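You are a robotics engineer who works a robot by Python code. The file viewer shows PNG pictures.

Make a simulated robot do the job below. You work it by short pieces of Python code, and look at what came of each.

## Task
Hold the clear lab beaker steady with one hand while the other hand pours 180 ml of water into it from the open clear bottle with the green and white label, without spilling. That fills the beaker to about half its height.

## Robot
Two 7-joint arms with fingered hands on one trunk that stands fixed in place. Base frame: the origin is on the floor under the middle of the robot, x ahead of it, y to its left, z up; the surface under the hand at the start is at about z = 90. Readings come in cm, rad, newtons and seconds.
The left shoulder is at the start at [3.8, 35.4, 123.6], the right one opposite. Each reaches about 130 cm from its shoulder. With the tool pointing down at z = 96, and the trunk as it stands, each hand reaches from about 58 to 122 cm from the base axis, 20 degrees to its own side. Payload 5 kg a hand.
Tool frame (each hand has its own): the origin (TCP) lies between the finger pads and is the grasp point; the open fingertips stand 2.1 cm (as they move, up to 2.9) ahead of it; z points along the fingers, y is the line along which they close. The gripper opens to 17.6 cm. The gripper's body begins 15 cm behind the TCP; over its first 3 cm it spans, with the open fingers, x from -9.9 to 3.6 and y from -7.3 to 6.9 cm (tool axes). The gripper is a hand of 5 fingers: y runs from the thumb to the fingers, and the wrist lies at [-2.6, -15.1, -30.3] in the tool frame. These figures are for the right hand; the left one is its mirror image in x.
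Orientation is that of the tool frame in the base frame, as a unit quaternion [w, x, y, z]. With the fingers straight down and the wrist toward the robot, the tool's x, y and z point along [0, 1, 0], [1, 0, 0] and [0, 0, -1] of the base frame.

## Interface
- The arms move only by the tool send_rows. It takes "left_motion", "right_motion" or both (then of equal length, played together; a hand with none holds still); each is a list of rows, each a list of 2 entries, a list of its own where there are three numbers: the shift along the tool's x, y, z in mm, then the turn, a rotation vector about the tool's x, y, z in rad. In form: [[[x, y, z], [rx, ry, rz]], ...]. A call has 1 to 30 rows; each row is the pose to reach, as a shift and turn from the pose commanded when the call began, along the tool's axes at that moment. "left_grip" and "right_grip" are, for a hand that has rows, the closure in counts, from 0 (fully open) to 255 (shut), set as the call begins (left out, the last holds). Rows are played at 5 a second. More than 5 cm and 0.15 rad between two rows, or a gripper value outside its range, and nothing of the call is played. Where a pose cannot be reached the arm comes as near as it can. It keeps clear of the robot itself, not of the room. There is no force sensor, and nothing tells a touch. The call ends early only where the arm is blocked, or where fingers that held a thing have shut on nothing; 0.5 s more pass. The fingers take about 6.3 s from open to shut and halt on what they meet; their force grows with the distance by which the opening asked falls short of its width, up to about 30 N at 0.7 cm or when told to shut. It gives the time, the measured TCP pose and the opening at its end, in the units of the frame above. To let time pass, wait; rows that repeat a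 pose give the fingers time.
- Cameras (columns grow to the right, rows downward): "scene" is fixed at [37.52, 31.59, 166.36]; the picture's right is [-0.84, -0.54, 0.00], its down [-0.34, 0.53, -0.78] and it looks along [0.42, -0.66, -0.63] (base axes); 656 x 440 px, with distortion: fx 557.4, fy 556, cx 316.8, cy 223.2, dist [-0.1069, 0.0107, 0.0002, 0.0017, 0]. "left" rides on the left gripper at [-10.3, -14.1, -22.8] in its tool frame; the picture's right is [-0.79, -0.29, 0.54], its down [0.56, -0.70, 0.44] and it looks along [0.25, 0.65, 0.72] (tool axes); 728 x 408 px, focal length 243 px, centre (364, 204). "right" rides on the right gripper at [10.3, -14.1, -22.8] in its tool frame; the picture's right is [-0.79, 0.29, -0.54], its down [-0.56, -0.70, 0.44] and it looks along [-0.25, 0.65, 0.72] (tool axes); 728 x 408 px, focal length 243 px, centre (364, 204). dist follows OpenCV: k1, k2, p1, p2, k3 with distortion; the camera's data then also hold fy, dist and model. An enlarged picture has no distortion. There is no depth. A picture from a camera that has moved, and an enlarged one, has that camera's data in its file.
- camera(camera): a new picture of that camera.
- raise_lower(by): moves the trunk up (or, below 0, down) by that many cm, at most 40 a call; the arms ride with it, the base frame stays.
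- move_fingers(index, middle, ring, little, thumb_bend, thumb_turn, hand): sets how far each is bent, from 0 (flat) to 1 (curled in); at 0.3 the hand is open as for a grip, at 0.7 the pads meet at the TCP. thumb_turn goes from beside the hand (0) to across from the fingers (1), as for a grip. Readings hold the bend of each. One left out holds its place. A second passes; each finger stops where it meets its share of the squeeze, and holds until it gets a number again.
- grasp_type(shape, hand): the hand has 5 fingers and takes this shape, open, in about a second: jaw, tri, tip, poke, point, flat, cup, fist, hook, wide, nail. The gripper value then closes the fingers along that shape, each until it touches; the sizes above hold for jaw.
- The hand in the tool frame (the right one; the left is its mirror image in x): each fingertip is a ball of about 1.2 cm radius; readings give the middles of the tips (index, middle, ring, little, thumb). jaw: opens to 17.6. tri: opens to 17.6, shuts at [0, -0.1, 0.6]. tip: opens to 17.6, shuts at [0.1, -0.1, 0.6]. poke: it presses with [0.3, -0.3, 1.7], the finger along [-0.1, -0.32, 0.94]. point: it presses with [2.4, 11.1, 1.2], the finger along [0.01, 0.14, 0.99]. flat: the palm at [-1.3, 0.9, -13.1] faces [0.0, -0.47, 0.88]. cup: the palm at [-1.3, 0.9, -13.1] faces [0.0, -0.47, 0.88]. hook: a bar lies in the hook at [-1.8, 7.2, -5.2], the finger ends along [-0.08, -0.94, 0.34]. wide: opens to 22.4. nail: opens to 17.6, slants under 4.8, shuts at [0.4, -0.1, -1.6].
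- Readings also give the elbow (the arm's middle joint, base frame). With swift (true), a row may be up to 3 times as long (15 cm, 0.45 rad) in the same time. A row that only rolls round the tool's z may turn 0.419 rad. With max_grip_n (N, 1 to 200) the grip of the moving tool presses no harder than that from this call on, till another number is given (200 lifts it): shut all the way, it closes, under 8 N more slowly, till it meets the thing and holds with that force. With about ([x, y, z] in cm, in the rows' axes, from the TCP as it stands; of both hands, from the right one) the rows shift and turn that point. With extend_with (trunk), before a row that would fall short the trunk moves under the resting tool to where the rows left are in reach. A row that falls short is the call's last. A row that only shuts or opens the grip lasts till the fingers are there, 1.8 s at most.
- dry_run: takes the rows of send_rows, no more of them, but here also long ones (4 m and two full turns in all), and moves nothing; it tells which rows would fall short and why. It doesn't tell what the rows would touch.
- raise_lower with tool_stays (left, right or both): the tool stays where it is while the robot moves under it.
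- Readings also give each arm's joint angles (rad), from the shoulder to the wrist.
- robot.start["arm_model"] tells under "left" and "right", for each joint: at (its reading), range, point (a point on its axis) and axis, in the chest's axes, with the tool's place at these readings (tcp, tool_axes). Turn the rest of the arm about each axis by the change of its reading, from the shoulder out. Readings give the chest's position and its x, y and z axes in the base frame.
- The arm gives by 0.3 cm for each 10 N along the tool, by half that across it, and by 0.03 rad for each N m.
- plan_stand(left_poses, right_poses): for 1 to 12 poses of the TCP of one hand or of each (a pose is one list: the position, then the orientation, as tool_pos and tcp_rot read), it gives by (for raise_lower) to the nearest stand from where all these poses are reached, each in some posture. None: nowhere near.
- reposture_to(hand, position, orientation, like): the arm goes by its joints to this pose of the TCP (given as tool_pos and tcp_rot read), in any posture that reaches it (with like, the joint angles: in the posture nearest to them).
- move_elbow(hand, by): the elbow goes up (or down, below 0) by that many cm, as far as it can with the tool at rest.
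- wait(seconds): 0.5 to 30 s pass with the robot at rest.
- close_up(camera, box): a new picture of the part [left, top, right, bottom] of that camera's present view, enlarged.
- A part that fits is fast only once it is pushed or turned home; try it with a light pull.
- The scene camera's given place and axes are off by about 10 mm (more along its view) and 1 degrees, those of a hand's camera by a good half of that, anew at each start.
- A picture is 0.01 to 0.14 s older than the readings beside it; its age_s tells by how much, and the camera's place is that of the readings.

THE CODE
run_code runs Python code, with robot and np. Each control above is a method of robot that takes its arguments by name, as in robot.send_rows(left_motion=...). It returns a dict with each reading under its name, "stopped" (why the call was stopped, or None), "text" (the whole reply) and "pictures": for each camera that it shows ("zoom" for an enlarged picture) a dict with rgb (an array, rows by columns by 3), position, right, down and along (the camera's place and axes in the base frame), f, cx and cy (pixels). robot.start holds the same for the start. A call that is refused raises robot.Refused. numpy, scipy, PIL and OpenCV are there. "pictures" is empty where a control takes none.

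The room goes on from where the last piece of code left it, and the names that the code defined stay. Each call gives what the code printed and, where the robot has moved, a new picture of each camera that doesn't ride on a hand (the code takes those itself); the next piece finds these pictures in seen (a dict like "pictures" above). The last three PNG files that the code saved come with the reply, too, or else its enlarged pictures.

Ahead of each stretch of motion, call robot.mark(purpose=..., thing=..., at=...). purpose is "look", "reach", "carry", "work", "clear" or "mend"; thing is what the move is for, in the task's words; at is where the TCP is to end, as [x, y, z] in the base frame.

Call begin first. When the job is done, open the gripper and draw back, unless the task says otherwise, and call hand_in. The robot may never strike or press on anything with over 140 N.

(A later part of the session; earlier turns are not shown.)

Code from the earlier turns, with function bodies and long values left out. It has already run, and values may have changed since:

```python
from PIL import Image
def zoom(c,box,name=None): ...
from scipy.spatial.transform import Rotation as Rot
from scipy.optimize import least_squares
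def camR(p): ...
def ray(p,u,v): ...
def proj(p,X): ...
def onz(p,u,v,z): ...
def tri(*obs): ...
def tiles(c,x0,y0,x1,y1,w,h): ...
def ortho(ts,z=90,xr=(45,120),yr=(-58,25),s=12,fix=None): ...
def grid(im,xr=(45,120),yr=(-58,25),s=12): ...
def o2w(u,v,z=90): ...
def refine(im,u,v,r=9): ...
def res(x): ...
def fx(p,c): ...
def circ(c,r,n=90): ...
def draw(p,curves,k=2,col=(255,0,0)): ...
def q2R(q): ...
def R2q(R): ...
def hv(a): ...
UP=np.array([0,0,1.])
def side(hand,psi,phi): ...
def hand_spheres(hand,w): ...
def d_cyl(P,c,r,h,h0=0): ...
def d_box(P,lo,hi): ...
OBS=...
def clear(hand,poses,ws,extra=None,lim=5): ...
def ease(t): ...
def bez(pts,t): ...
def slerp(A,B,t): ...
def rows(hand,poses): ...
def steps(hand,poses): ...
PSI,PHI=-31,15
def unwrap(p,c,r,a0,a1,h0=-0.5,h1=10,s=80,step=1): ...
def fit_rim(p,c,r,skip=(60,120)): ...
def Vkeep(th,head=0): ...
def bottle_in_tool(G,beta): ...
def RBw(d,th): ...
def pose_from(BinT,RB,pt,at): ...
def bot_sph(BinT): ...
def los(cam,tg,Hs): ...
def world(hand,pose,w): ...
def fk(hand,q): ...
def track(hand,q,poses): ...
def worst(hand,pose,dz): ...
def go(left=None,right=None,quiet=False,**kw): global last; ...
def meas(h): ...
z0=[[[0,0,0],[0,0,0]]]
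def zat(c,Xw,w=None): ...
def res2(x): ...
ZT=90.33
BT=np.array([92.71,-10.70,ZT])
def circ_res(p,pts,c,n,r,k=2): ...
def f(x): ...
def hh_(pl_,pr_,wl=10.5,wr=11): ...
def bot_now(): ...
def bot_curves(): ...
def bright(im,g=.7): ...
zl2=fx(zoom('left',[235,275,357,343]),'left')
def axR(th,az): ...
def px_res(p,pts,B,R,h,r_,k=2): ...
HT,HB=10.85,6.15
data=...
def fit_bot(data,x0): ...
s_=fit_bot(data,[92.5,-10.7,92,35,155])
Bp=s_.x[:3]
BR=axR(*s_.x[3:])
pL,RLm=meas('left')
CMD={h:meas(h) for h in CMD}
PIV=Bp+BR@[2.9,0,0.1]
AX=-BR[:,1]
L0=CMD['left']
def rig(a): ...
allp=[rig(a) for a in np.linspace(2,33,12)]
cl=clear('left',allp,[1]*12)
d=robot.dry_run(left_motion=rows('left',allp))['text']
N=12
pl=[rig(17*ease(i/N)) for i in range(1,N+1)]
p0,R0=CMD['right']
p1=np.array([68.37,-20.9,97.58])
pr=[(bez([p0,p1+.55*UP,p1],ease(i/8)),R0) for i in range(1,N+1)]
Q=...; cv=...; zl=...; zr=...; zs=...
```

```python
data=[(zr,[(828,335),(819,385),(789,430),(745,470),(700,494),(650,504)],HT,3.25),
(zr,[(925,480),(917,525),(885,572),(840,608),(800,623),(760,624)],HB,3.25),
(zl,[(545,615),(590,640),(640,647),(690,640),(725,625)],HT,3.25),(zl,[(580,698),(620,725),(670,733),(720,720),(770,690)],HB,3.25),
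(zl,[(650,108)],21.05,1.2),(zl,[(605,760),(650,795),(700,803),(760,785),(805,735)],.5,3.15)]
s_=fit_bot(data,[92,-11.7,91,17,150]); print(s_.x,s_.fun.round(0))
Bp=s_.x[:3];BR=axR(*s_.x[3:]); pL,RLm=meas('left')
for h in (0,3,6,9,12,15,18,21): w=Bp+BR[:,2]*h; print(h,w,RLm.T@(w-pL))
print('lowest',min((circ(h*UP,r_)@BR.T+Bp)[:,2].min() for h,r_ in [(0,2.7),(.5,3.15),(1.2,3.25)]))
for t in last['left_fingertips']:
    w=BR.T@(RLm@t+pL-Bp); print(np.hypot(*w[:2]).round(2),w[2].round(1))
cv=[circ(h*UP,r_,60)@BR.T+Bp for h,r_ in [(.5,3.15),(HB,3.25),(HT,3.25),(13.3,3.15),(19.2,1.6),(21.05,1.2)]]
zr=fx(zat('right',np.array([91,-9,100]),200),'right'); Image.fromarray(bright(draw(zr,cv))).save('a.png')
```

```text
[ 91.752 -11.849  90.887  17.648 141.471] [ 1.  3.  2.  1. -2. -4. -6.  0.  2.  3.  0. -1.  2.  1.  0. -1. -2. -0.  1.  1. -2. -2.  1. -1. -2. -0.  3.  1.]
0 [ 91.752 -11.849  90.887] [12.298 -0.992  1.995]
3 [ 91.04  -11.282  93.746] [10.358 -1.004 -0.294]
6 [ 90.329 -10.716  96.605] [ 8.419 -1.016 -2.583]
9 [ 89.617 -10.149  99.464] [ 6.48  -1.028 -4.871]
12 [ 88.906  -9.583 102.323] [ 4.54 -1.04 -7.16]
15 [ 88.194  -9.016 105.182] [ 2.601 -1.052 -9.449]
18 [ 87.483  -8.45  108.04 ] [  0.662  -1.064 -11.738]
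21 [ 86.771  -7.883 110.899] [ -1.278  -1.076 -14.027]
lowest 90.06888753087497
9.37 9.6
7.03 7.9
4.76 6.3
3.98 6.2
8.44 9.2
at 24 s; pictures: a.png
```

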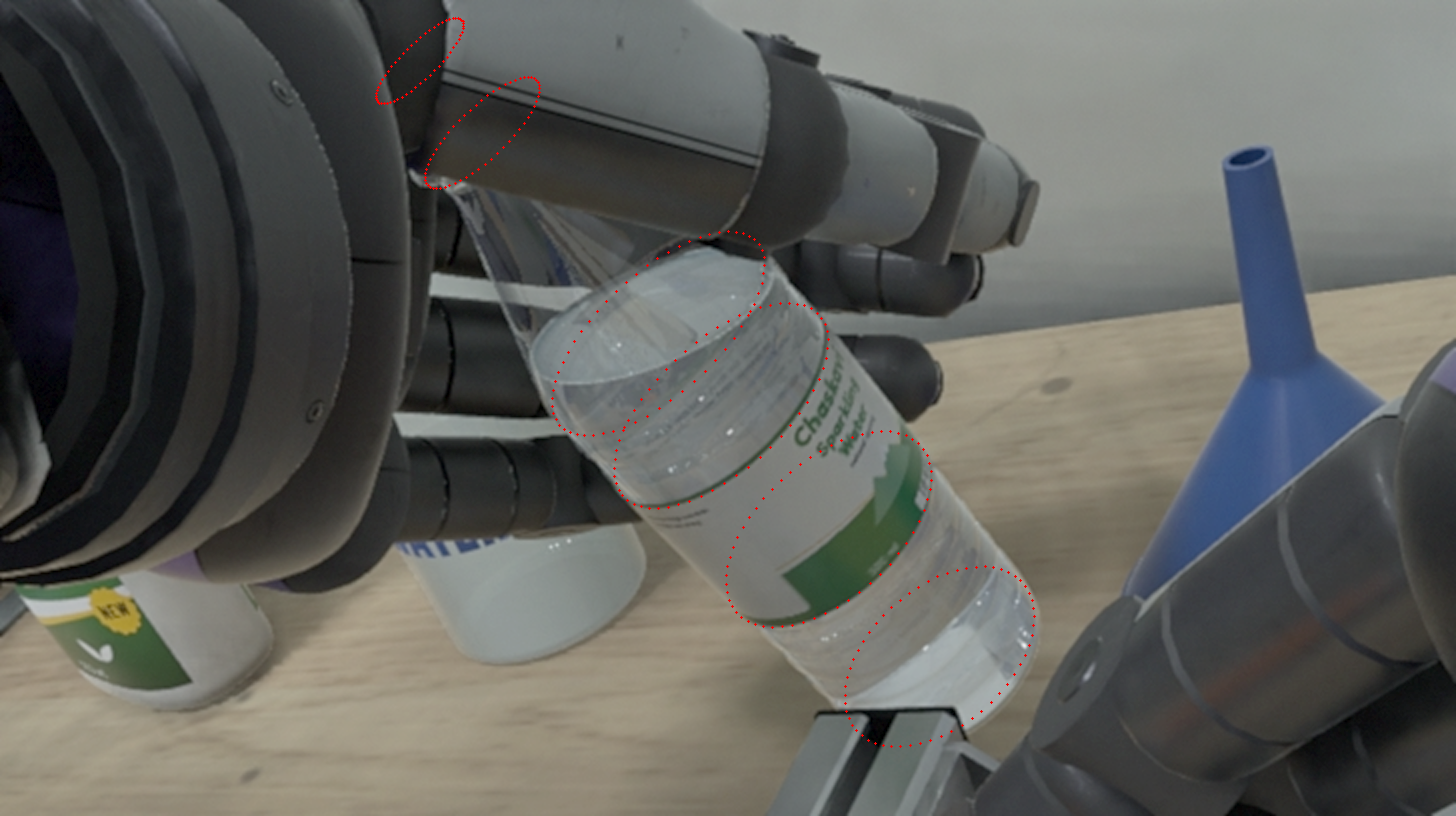

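```python
CMD={h:meas(h) for h in CMD}
PIV=Bp+BR@[2.9,0,0.2]; AX=-BR[:,1]; L0=CMD['left']
N=12; A=17.3
pl=[rig(A*ease(i/N)) for i in range(1,N+1)]
OBS['funnel']=lambda P:np.minimum.reduce([d_cyl(P,(95.0,-22),r,h) for r,h in [(5.8,2),(4.5,3.6),(3,5.5),(1.8,7),(.85,12.5)]])
cl=clear('left',pl,[.5]*N); print(cl)
d=robot.dry_run(left_motion=rows('left',pl))['text']; print(d)
if d.startswith('every') and all(v[0]>1 for v in cl.values()):
    robot.mark(purpose='mend',thing='open clear bottle',at=pl[-1][0].tolist())
    go(pl)
    Q=Rot.from_rotvec(AX*np.radians(17.65)).as_matrix(); BT0=BT.copy(); BT=PIV+Q@(Bp-PIV); print(BT)
    cv=[circ(BT+h*UP,r_,60) for h,r_ in [(.5,3.15),(HB,3.25),(HT,3.25),(21.05,1.2)]]
    zr=fx(zat('right',np.array([92,-11,100]),200),'right'); Image.fromarray(bright(draw(zr,cv))).save('a.png')
    zl=fx(zoom('left',[150,175,460,350]),'left'); Image.fromarray(bright(draw(zl,cv))).save('c.png')
```

```text
{'wash': (3.6, 0), 'funnel': (1.9, 11), 'table': (4.2, 11)}
every row is in reach
left fingertips at the last pose, as now bent (base frame): [[100.6, -15.5, 99.6], [98.4, -14.5, 97.9], [96.5, -12.9, 96.3], [94.7, -9.2, 96.3], [98.8, -16.6, 99.2]]
time: 26.7
left_tool_pos: [99.35, -15.19, 99.64]
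left_tcp_rot: [0.332, 0.25, 0.905, -0.096]
left_gripper_width: 0.0
left_shape: jaw
left_bend: [0.71, 0.72, 0.71, 0.65, 0.68, 1.0]
left_fingertips: [[-0.97, 0.42, 0.65], [1.91, 0.08, 0.48], [4.78, 0.5, 0.11], [7.51, 2.71, -2.09], [-0.05, -1.54, 0.46]]
left_joint angles: [1.337, -0.155, -1.463, 1.021, 0.351, -1.489, 2.489]
left_elbow: [49.82, 24.08, 123.49]
right_tool_pos: [68.24, -20.91, 97.65]
right_tcp_rot: [-0.318, 0.626, 0.645, 0.302]
right_gripper_width: 5.89
right_shape: jaw
right_bend: [0.57, 0.57, 0.6, 0.6, 0.55, 1.0]
right_fingertips: [[1.02, 4.06, 0.71], [-1.81, 4.11, 0.75], [-4.82, 3.41, 0.02], [-7.54, 3.91, -2.12], [-0.01, -4.7, 0.58]]
right_joint angles: [0.286, 0.813, -0.356, 2.077, 1.145, -0.86, 0.866]
right_elbow: [15.11, -70.78, 102.97]
left joints allow a turn about the tool's z of: [3.316, -0.524]
trunk travel left (down, up): [-51.5, 28.6]
chest position: [2.51, 0.01, 135.59]
chest axes: [[0.9992, 0.0, -0.0397], [0.0, 1.0, 0.0], [0.0397, 0.0, 0.9992]]
left t 26.7 err [ 0.109 -0.059  0.108] [-0.038  0.262 -0.163]
[ 91.811 -11.896  89.999]
at 27 s; pictures: scene, a.png, c.png
```

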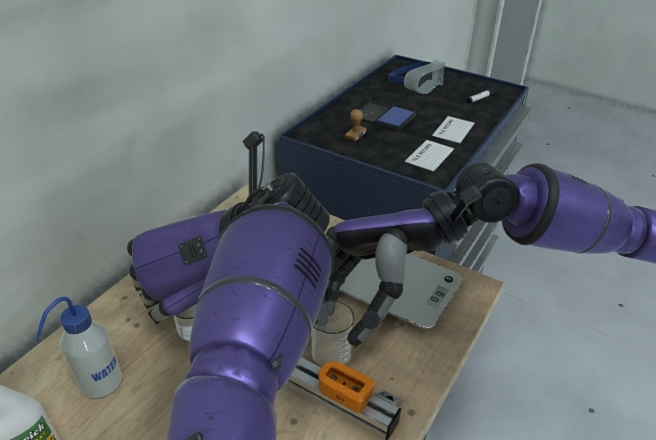

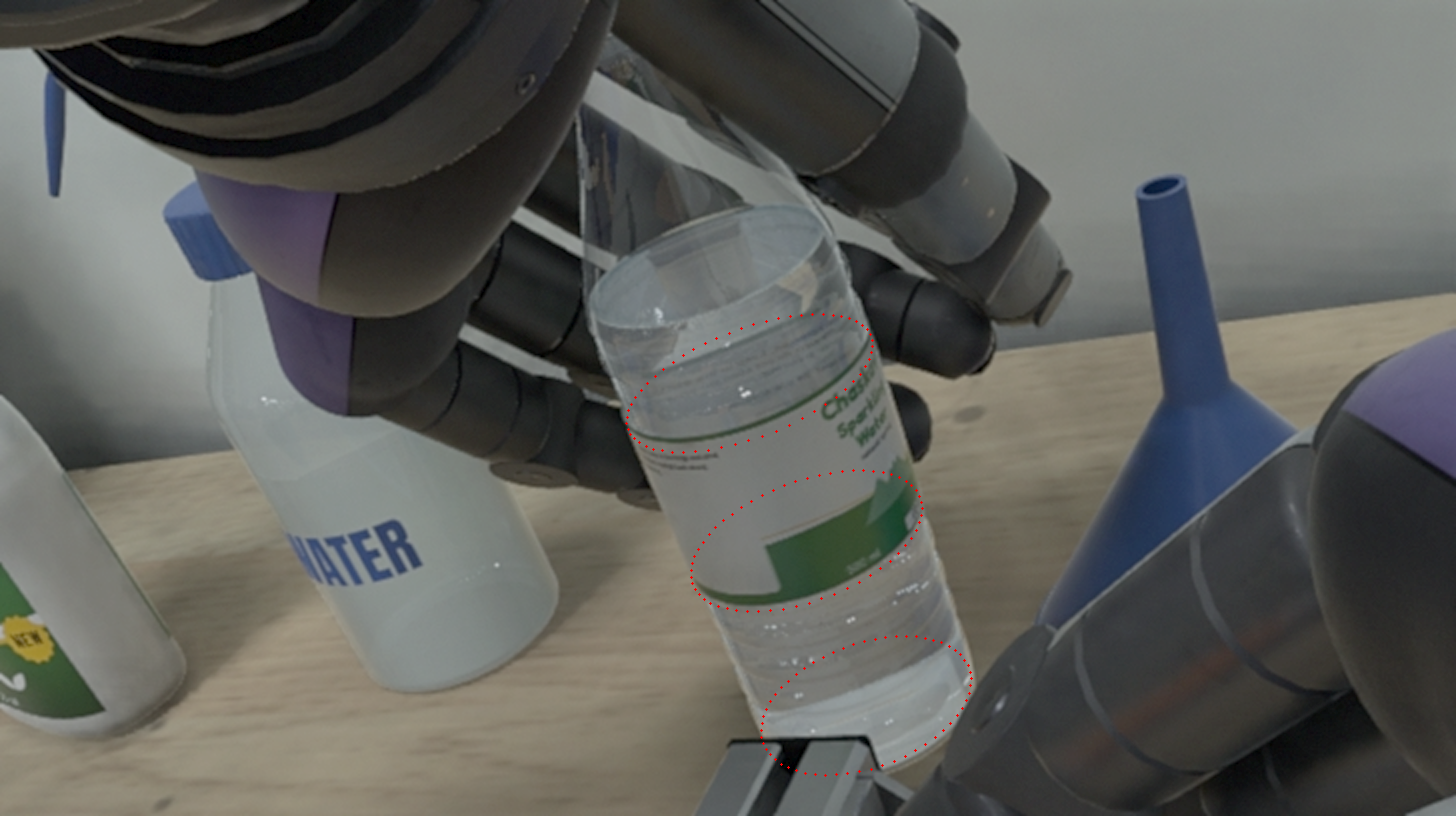

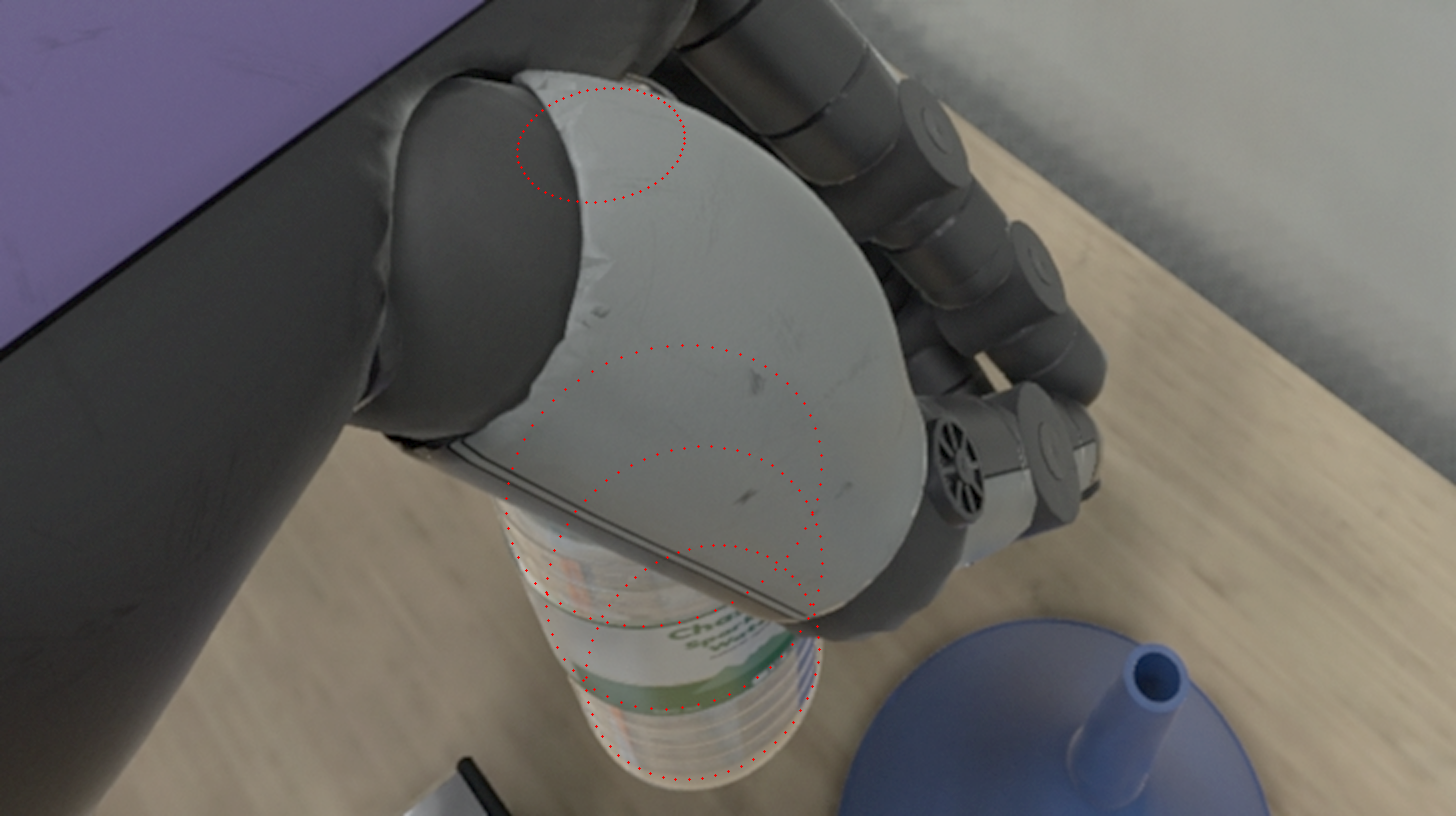

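```python
data=[(zr,[(868,345),(840,385),(790,414),(730,434),(680,440),(640,434)],HT,3.25),
(zr,[(919,515),(890,557),(840,585),(790,601),(740,605),(705,595)],HB,3.25),
(zl,[(545,600),(590,621),(640,627),(690,620),(725,607)],HT,3.25),(zl,[(580,682),(620,707),(670,714),(720,702),(770,672)],HB,3.25),
(zl,[(650,80)],21.05,1.2),(zl,[(605,750),(650,782),(700,790),(760,771),(805,722)],.5,3.15)]
s_=fit_bot(data,[91.8,-11.9,90.3,1,150]); print(s_.x,s_.fun.round(0))
BT=np.r_[(s_.x[:3]+axR(*s_.x[3:])[:,2]*3)[:2],ZT]
OBS['bottle']=lambda P:np.minimum.reduce([d_cyl(P,BT,r,h) for r,h in [(3.25,13.3),(2.9,14.5),(2.5,15.7),(2.1,16.8),(1.7,19.6),(1.35,21.1)]])
CMD={h:meas(h) for h in CMD}; p0,R0=CMD['left']
N=9; p1=p0-1.3*hv(-32)-0.3*R0[:,1]+0.3*UP
pl=[(p0+(p1-p0)*ease((i-4)/5),R0) for i in range(1,N+1)]
for i,q in enumerate(pl): print(clear('left',[q],[min(5.5,.56*(i+1))],lim=3))
if abs(s_.x[3])<3:
    robot.mark(purpose='mend',thing='open clear bottle',at=p1.tolist())
    go(pl,left_grip=175)
    cv=[circ(BT+h*UP,r_,60) for h,r_ in [(.5,3.15),(HB,3.25),(HT,3.25),(21.05,1.2)]]
    zr=fx(zat('right',np.array([92,-11,100]),200),'right'); Image.fromarray(bright(draw(zr,cv))).save('a.png')
    zl=fx(zoom('left',[150,175,460,350]),'left'); Image.fromarray(bright(draw(zl,cv))).save('c.png')
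```

```text
[ 91.649 -12.25   90.265   1.264  69.696] [-2.  3.  1. -1. -3. -2. -3.  2.  1.  1.  1.  3.  3.  1.  0.  1.  1. -2. -1. -1. -2. -2.  2.  0. -2.  0.  3.  2.]
{'funnel': (1.9, 0), 'bottle': (-1.3, 0)}
{'funnel': (1.8, 0), 'bottle': (-1.1, 0)}
{'funnel': (1.6, 0), 'bottle': (-0.8, 0)}
{'funnel': (1.5, 0), 'bottle': (-0.6, 0)}
{'funnel': (1.3, 0), 'bottle': (-0.5, 0)}
{'funnel': (1.3, 0), 'bottle': (-0.3, 0)}
{'funnel': (1.3, 0), 'bottle': (-0.2, 0)}
{'funnel': (1.3, 0), 'bottle': (-0.1, 0)}
{'funnel': (1.2, 0), 'bottle': (-0.0, 0)}
time: 29.6
left_tool_pos: [98.08, -14.88, 99.78]
left_tcp_rot: [0.334, 0.249, 0.904, -0.095]
left_gripper_width: 5.41
left_shape: jaw
left_bend: [0.58, 0.58, 0.57, 0.58, 0.58, 1.0]
left_fingertips: [[-1.05, 4.03, 0.73], [1.91, 3.96, 0.67], [4.8, 4.08, 0.03], [7.48, 4.42, -2.07], [0.02, -4.19, 0.56]]
left_joint angles: [1.33, -0.134, -1.459, 1.08, 0.342, -1.525, 2.503]
left_elbow: [49.93, 25.19, 123.08]
right_tool_pos: [68.25, -20.92, 97.65]
right_tcp_rot: [-0.318, 0.626, 0.645, 0.302]
right_gripper_width: 5.89
right_shape: jaw
right_bend: [0.57, 0.57, 0.6, 0.6, 0.55, 1.0]
right_fingertips: [[1.02, 4.06, 0.71], [-1.81, 4.11, 0.75], [-4.82, 3.41, 0.02], [-7.54, 3.91, -2.12], [-0.01, -4.7, 0.58]]
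right_joint angles: [0.286, 0.813, -0.356, 2.077, 1.145, -0.86, 0.867]
right_elbow: [15.11, -70.78, 102.97]
left joints allow a turn about the tool's z of: [3.491, -0.698]
trunk travel left (down, up): [-51.5, 28.6]
chest position: [2.52, -0.01, 135.59]
chest axes: [[0.9992, 0.0, -0.0398], [0.0, 1.0, 0.0001], [0.0398, -0.0001, 0.9992]]
left t 29.6 err [-0.013 -0.122 -0.162] [-0.003 -0.263  0.135]
at 30 s; pictures: scene, a.png, c.png
```

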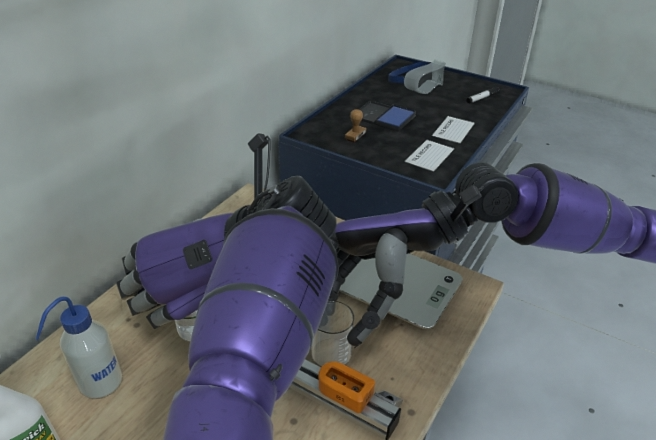

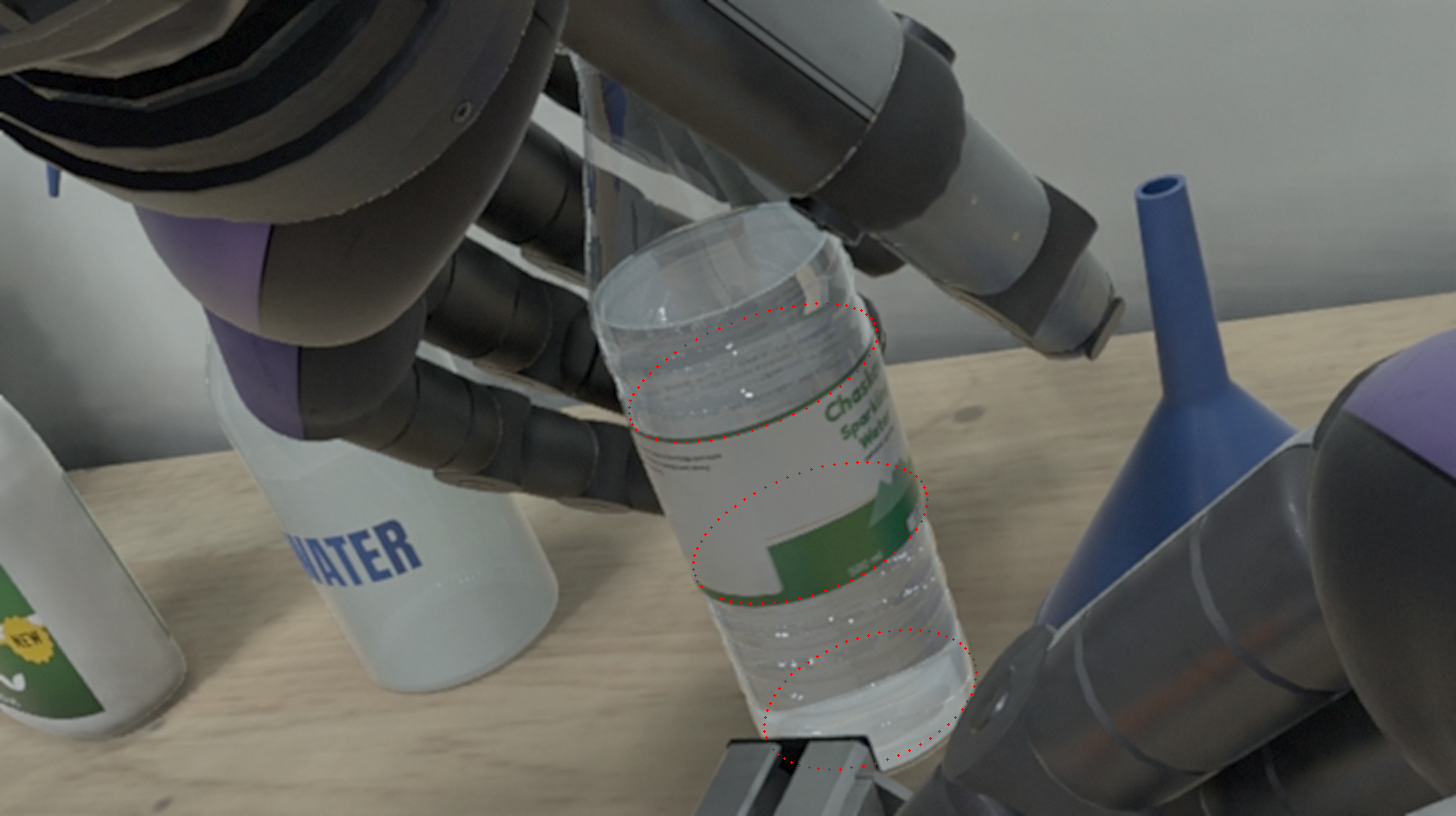

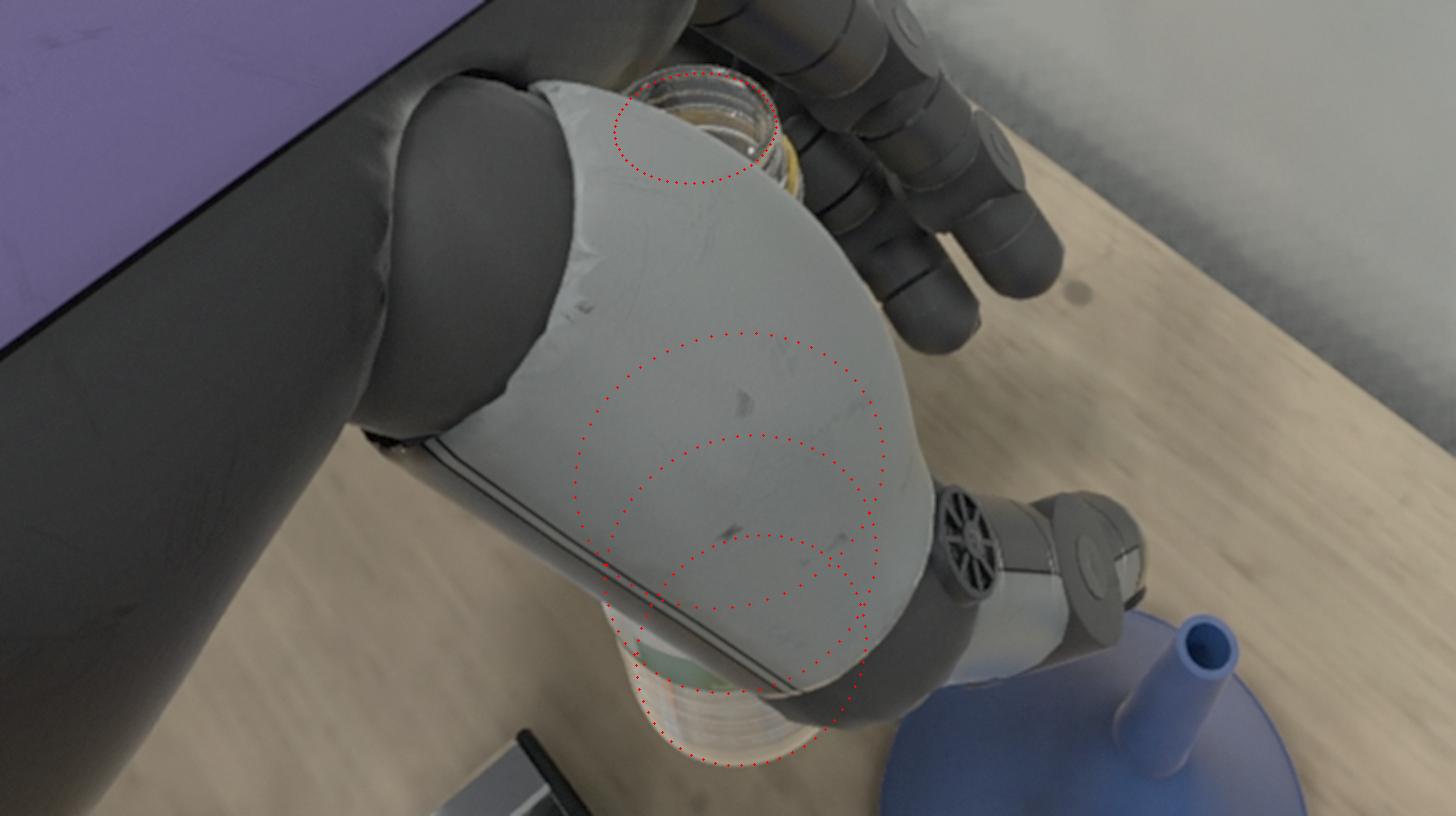

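```python
BT=np.array([91.72,-12.13,ZT]); PSI=-35
CMD={h:meas(h) for h in CMD}; p0,R0=CMD['left']
RL=side('left',PSI,PHI); GL=(BT+10*UP+0.1*RL[:,1],RL)
N=14
pl=[(bez([p0,GL[0]+1.5*hv(PSI)+.3*UP,GL[0]],ease(i/N)),slerp(R0,RL,ease((i-2)/(N-2)))) for i in range(1,N+1)]
ws=[min(9.3,5.4+.56*i) for i in range(1,N+1)]
cs=[clear('left',[q],[w],lim=3) for q,w in zip(pl,ws)]
for c in cs: print(c)
print(hh_(GL,CMD['right'],9.3,6.5),steps('left',pl))
d=robot.dry_run(left_motion=rows('left',pl))['text']; print(d)
if d.startswith('every') and all(v[0]>.4 for c in cs for k,v in c.items() if k!='bottle') and all(c['bottle'][0]>.2 for c in cs[3:]):
    robot.mark(purpose='mend',thing='open clear bottle',at=GL[0].tolist())
    go(pl,left_grip=120)
    cv=[circ(BT+h*UP,r_,60) for h,r_ in [(.5,3.15),(HB,3.25),(HT,3.25),(21.05,1.2)]]
    zr=fx(zat('right',BT+12*UP,240),'right'); Image.fromarray(bright(draw(zr,cv))).save('a.png')
    zs=fx(zat('scene',BT+13*UP,150),'scene'); Image.fromarray(bright(draw(zs,cv))).save('b.png')
    zl=fx(zoom('left',[280,170,510,300]),'left'); Image.fromarray(bright(draw(zl,cv))).save('c.png')
```

```text
{'funnel': (0.9, 0), 'bottle': (0.2, 0)}
{'funnel': (0.8, 0), 'bottle': (0.4, 0)}
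{'funnel': (0.8, 0), 'bottle': (0.8, 0)}
{'funnel': (1.0, 0), 'bottle': (0.9, 0)}
{'funnel': (1.4, 0), 'bottle': (0.8, 0)}
{'funnel': (1.9, 0), 'bottle': (1.0, 0)}
{'wash': (2.8, 0), 'funnel': (2.5, 0), 'bottle': (1.3, 0)}
{'wash': (2.7, 0), 'bottle': (1.4, 0)}
{'wash': (2.7, 0), 'bottle': (1.4, 0)}
{'table': (2.8, 0), 'wash': (2.7, 0), 'bottle': (1.4, 0)}
{'table': (2.5, 0), 'wash': (2.6, 0), 'bottle': (1.3, 0)}
{'table': (2.3, 0), 'wash': (2.6, 0), 'bottle': (1.3, 0)}
{'table': (2.1, 0), 'wash': (2.6, 0), 'bottle': (1.3, 0)}
{'table': (2.1, 0), 'wash': (2.6, 0), 'bottle': (1.3, 0)}
8.840771668438567 (np.float64(0.8404056138305719), 0.07475118540812689)
every row is in reach
left fingertips at the last pose, as now bent (base frame): [[94.8, -9.2, 101.1], [94.2, -8.8, 98.3], [93.1, -7.9, 95.7], [91.0, -6.1, 93.7], [89.8, -15.7, 100.2]]
time: 32.9
left_tool_pos: [91.69, -11.98, 100.38]
left_tcp_rot: [0.579, 0.239, 0.757, -0.185]
left_gripper_width: 8.9
left_shape: jaw
left_bend: [0.49, 0.49, 0.49, 0.49, 0.5, 1.0]
left_fingertips: [[-1.04, 5.91, 0.68], [1.84, 5.85, 0.7], [4.78, 6.06, -0.01], [7.41, 6.32, -2.14], [-0.02, -5.98, 0.65]]
left_joint angles: [0.922, 0.098, -1.339, 1.513, -0.463, -1.375, 2.855]
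left_elbow: [42.24, 36.63, 105.21]
right_tool_pos: [68.26, -20.93, 97.63]
right_tcp_rot: [-0.318, 0.626, 0.645, 0.302]
right_gripper_width: 5.89
right_shape: jaw
right_bend: [0.57, 0.57, 0.6, 0.6, 0.55, 1.0]
right_fingertips: [[0.97, 3.95, 0.75], [-1.81, 4.11, 0.75], [-4.82, 3.41, 0.02], [-7.54, 3.91, -2.12], [-0.01, -4.7, 0.58]]
right_joint angles: [0.288, 0.813, -0.356, 2.077, 1.145, -0.86, 0.867]
right_elbow: [15.11, -70.78, 102.97]
left joints allow a turn about the tool's z of: [4.189, -1.396]
trunk travel left (down, up): [-51.5, 28.6]
chest position: [2.52, -0.01, 135.57]
chest axes: [[0.9992, 0.0, -0.0398], [0.0, 1.0, 0.0001], [0.0398, -0.0001, 0.9992]]
left t 32.9 err [-0.087  0.068  0.05 ] [-0.088  0.206 -0.19 ]
at 33 s; pictures: scene, a.png, b.png, c.png
```

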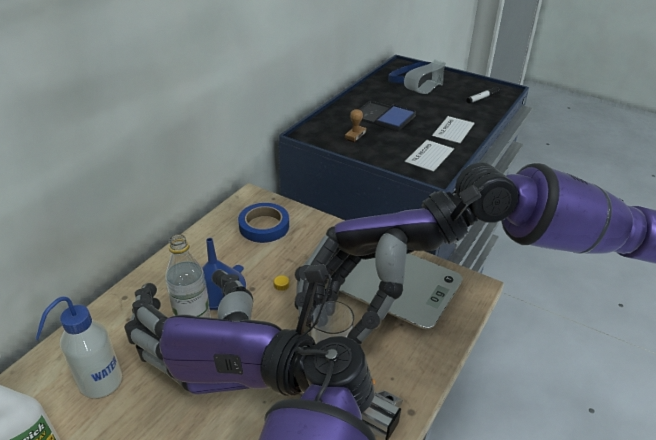

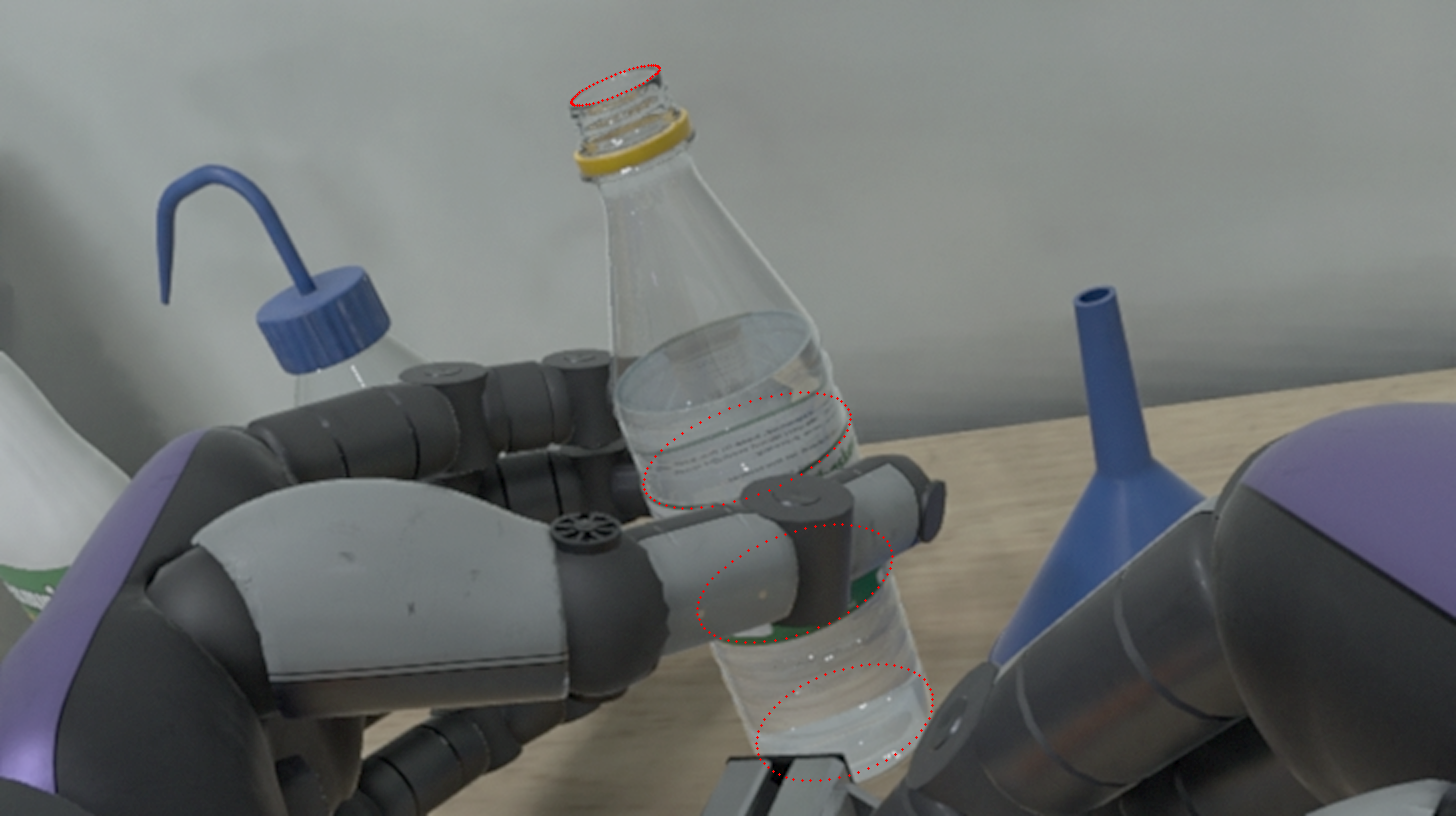

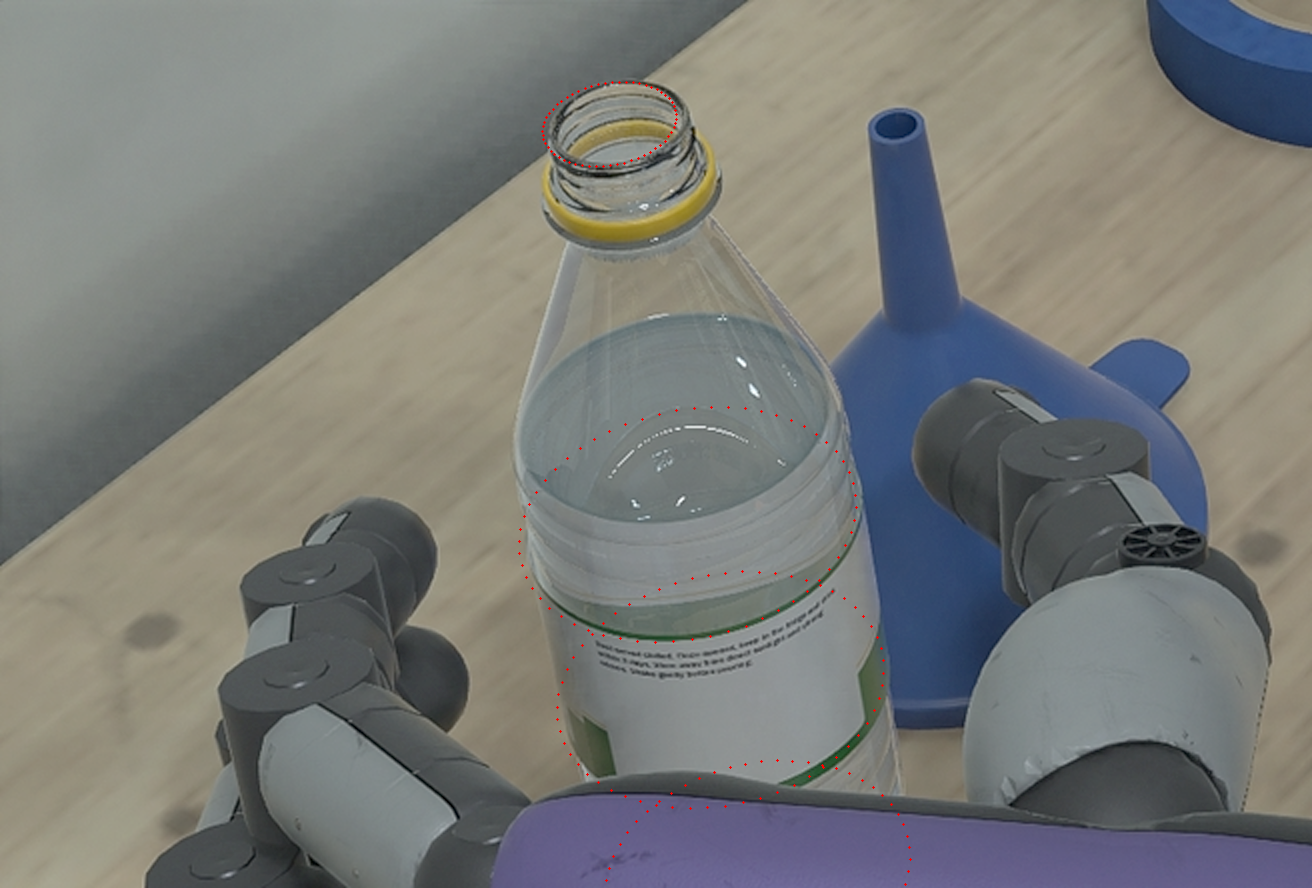

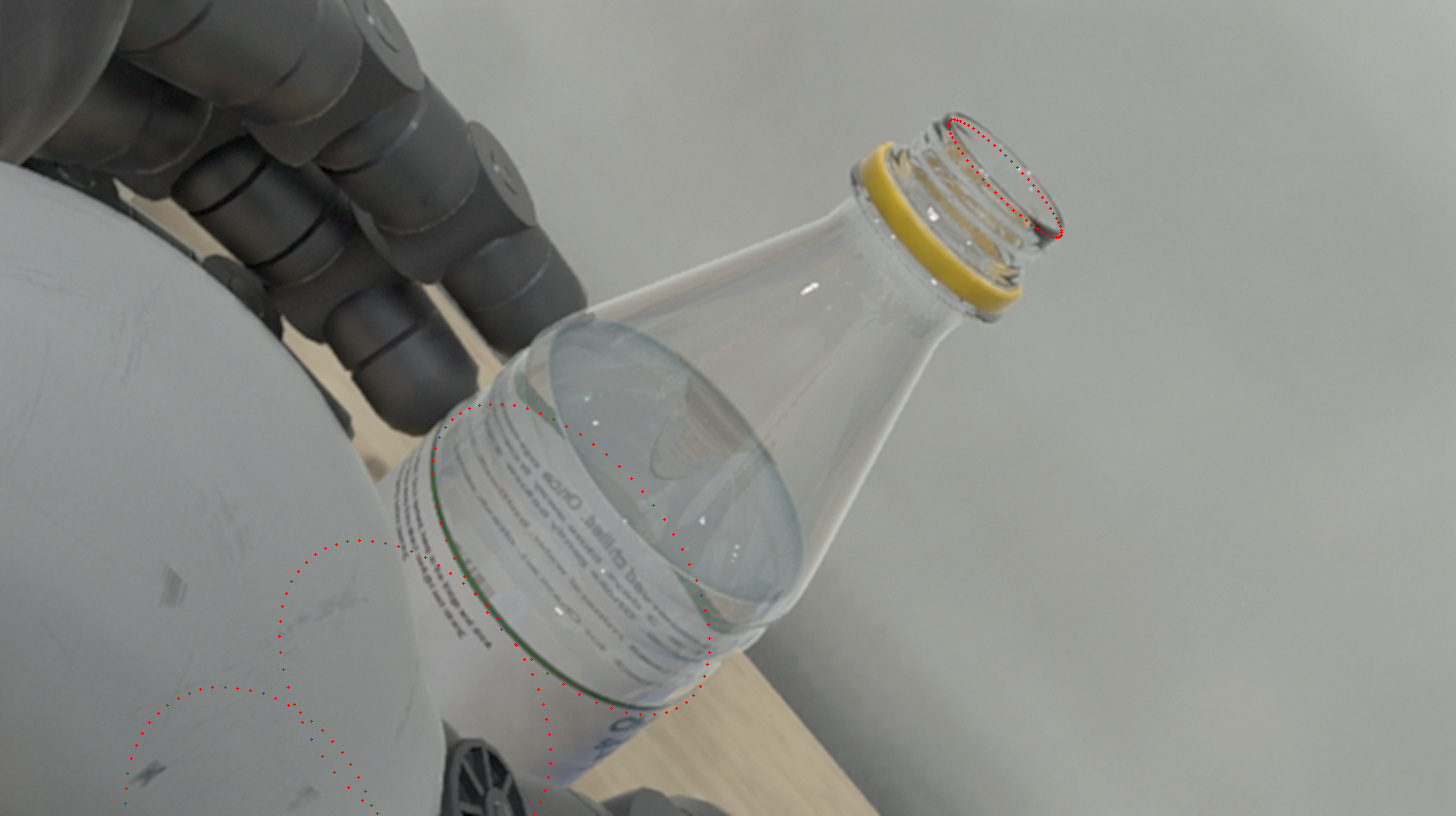

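```python
BT=np.array([91.6,-12.13,ZT])
CMD={h:meas(h) for h in CMD}; p0,R0=CMD['left']
q=(p0+[-.1,-.05,0],R0)
robot.mark(purpose='reach',thing='open clear bottle',at=q[0].tolist())
go([q]*7,left_grip=255,max_grip_n=22)
cv=[circ(BT+h*UP,r_,60) for h,r_ in [(.5,3.15),(HB,3.25),(HT,3.25),(21.05,1.2)]]
zr=fx(zat('right',BT+12*UP,240),'right'); Image.fromarray(bright(draw(zr,cv))).save('a.png')
zs=fx(zat('scene',BT+13*UP,150),'scene'); Image.fromarray(bright(draw(zs,cv))).save('b.png')
zl=fx(zoom('left',[280,170,510,300]),'left'); Image.fromarray(bright(draw(zl,cv))).save('c.png'); ZL0=zl
```

```text
time: 34.7
left_tool_pos: [91.68, -12.03, 100.4]
left_tcp_rot: [0.579, 0.238, 0.758, -0.184]
left_gripper_width: 5.49
left_shape: jaw
left_bend: [0.58, 0.57, 0.59, 0.59, 0.58, 1.0]
left_fingertips: [[-1.1, 3.82, 0.7], [1.95, 4.11, 0.69], [4.85, 3.86, 0.07], [7.4, 4.03, -2.14], [-0.13, -4.16, 0.54]]
left_joint angles: [0.899, 0.091, -1.314, 1.513, -0.483, -1.368, 2.836]
left_elbow: [41.64, 36.19, 104.21]
right_tool_pos: [68.25, -20.92, 97.63]
right_tcp_rot: [-0.318, 0.626, 0.645, 0.302]
right_gripper_width: 5.89
right_shape: jaw
right_bend: [0.57, 0.57, 0.6, 0.6, 0.55, 1.0]
right_fingertips: [[0.97, 3.95, 0.75], [-1.81, 4.11, 0.75], [-4.82, 3.41, 0.02], [-7.54, 3.91, -2.12], [-0.01, -4.7, 0.58]]
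right_joint angles: [0.288, 0.813, -0.356, 2.077, 1.145, -0.86, 0.867]
right_elbow: [15.11, -70.78, 102.97]
left joints allow a turn about the tool's z of: [4.189, -1.396]
trunk travel left (down, up): [-51.5, 28.6]
chest position: [2.51, -0.01, 135.59]
chest axes: [[0.9992, 0.0, -0.0397], [0.0, 1.0, 0.0001], [0.0397, -0.0001, 0.9992]]
left t 34.7 err [0.09 0.   0.02] [0.042 0.06  0.18 ]
at 35 s; pictures: scene, a.png, b.png, c.png
```

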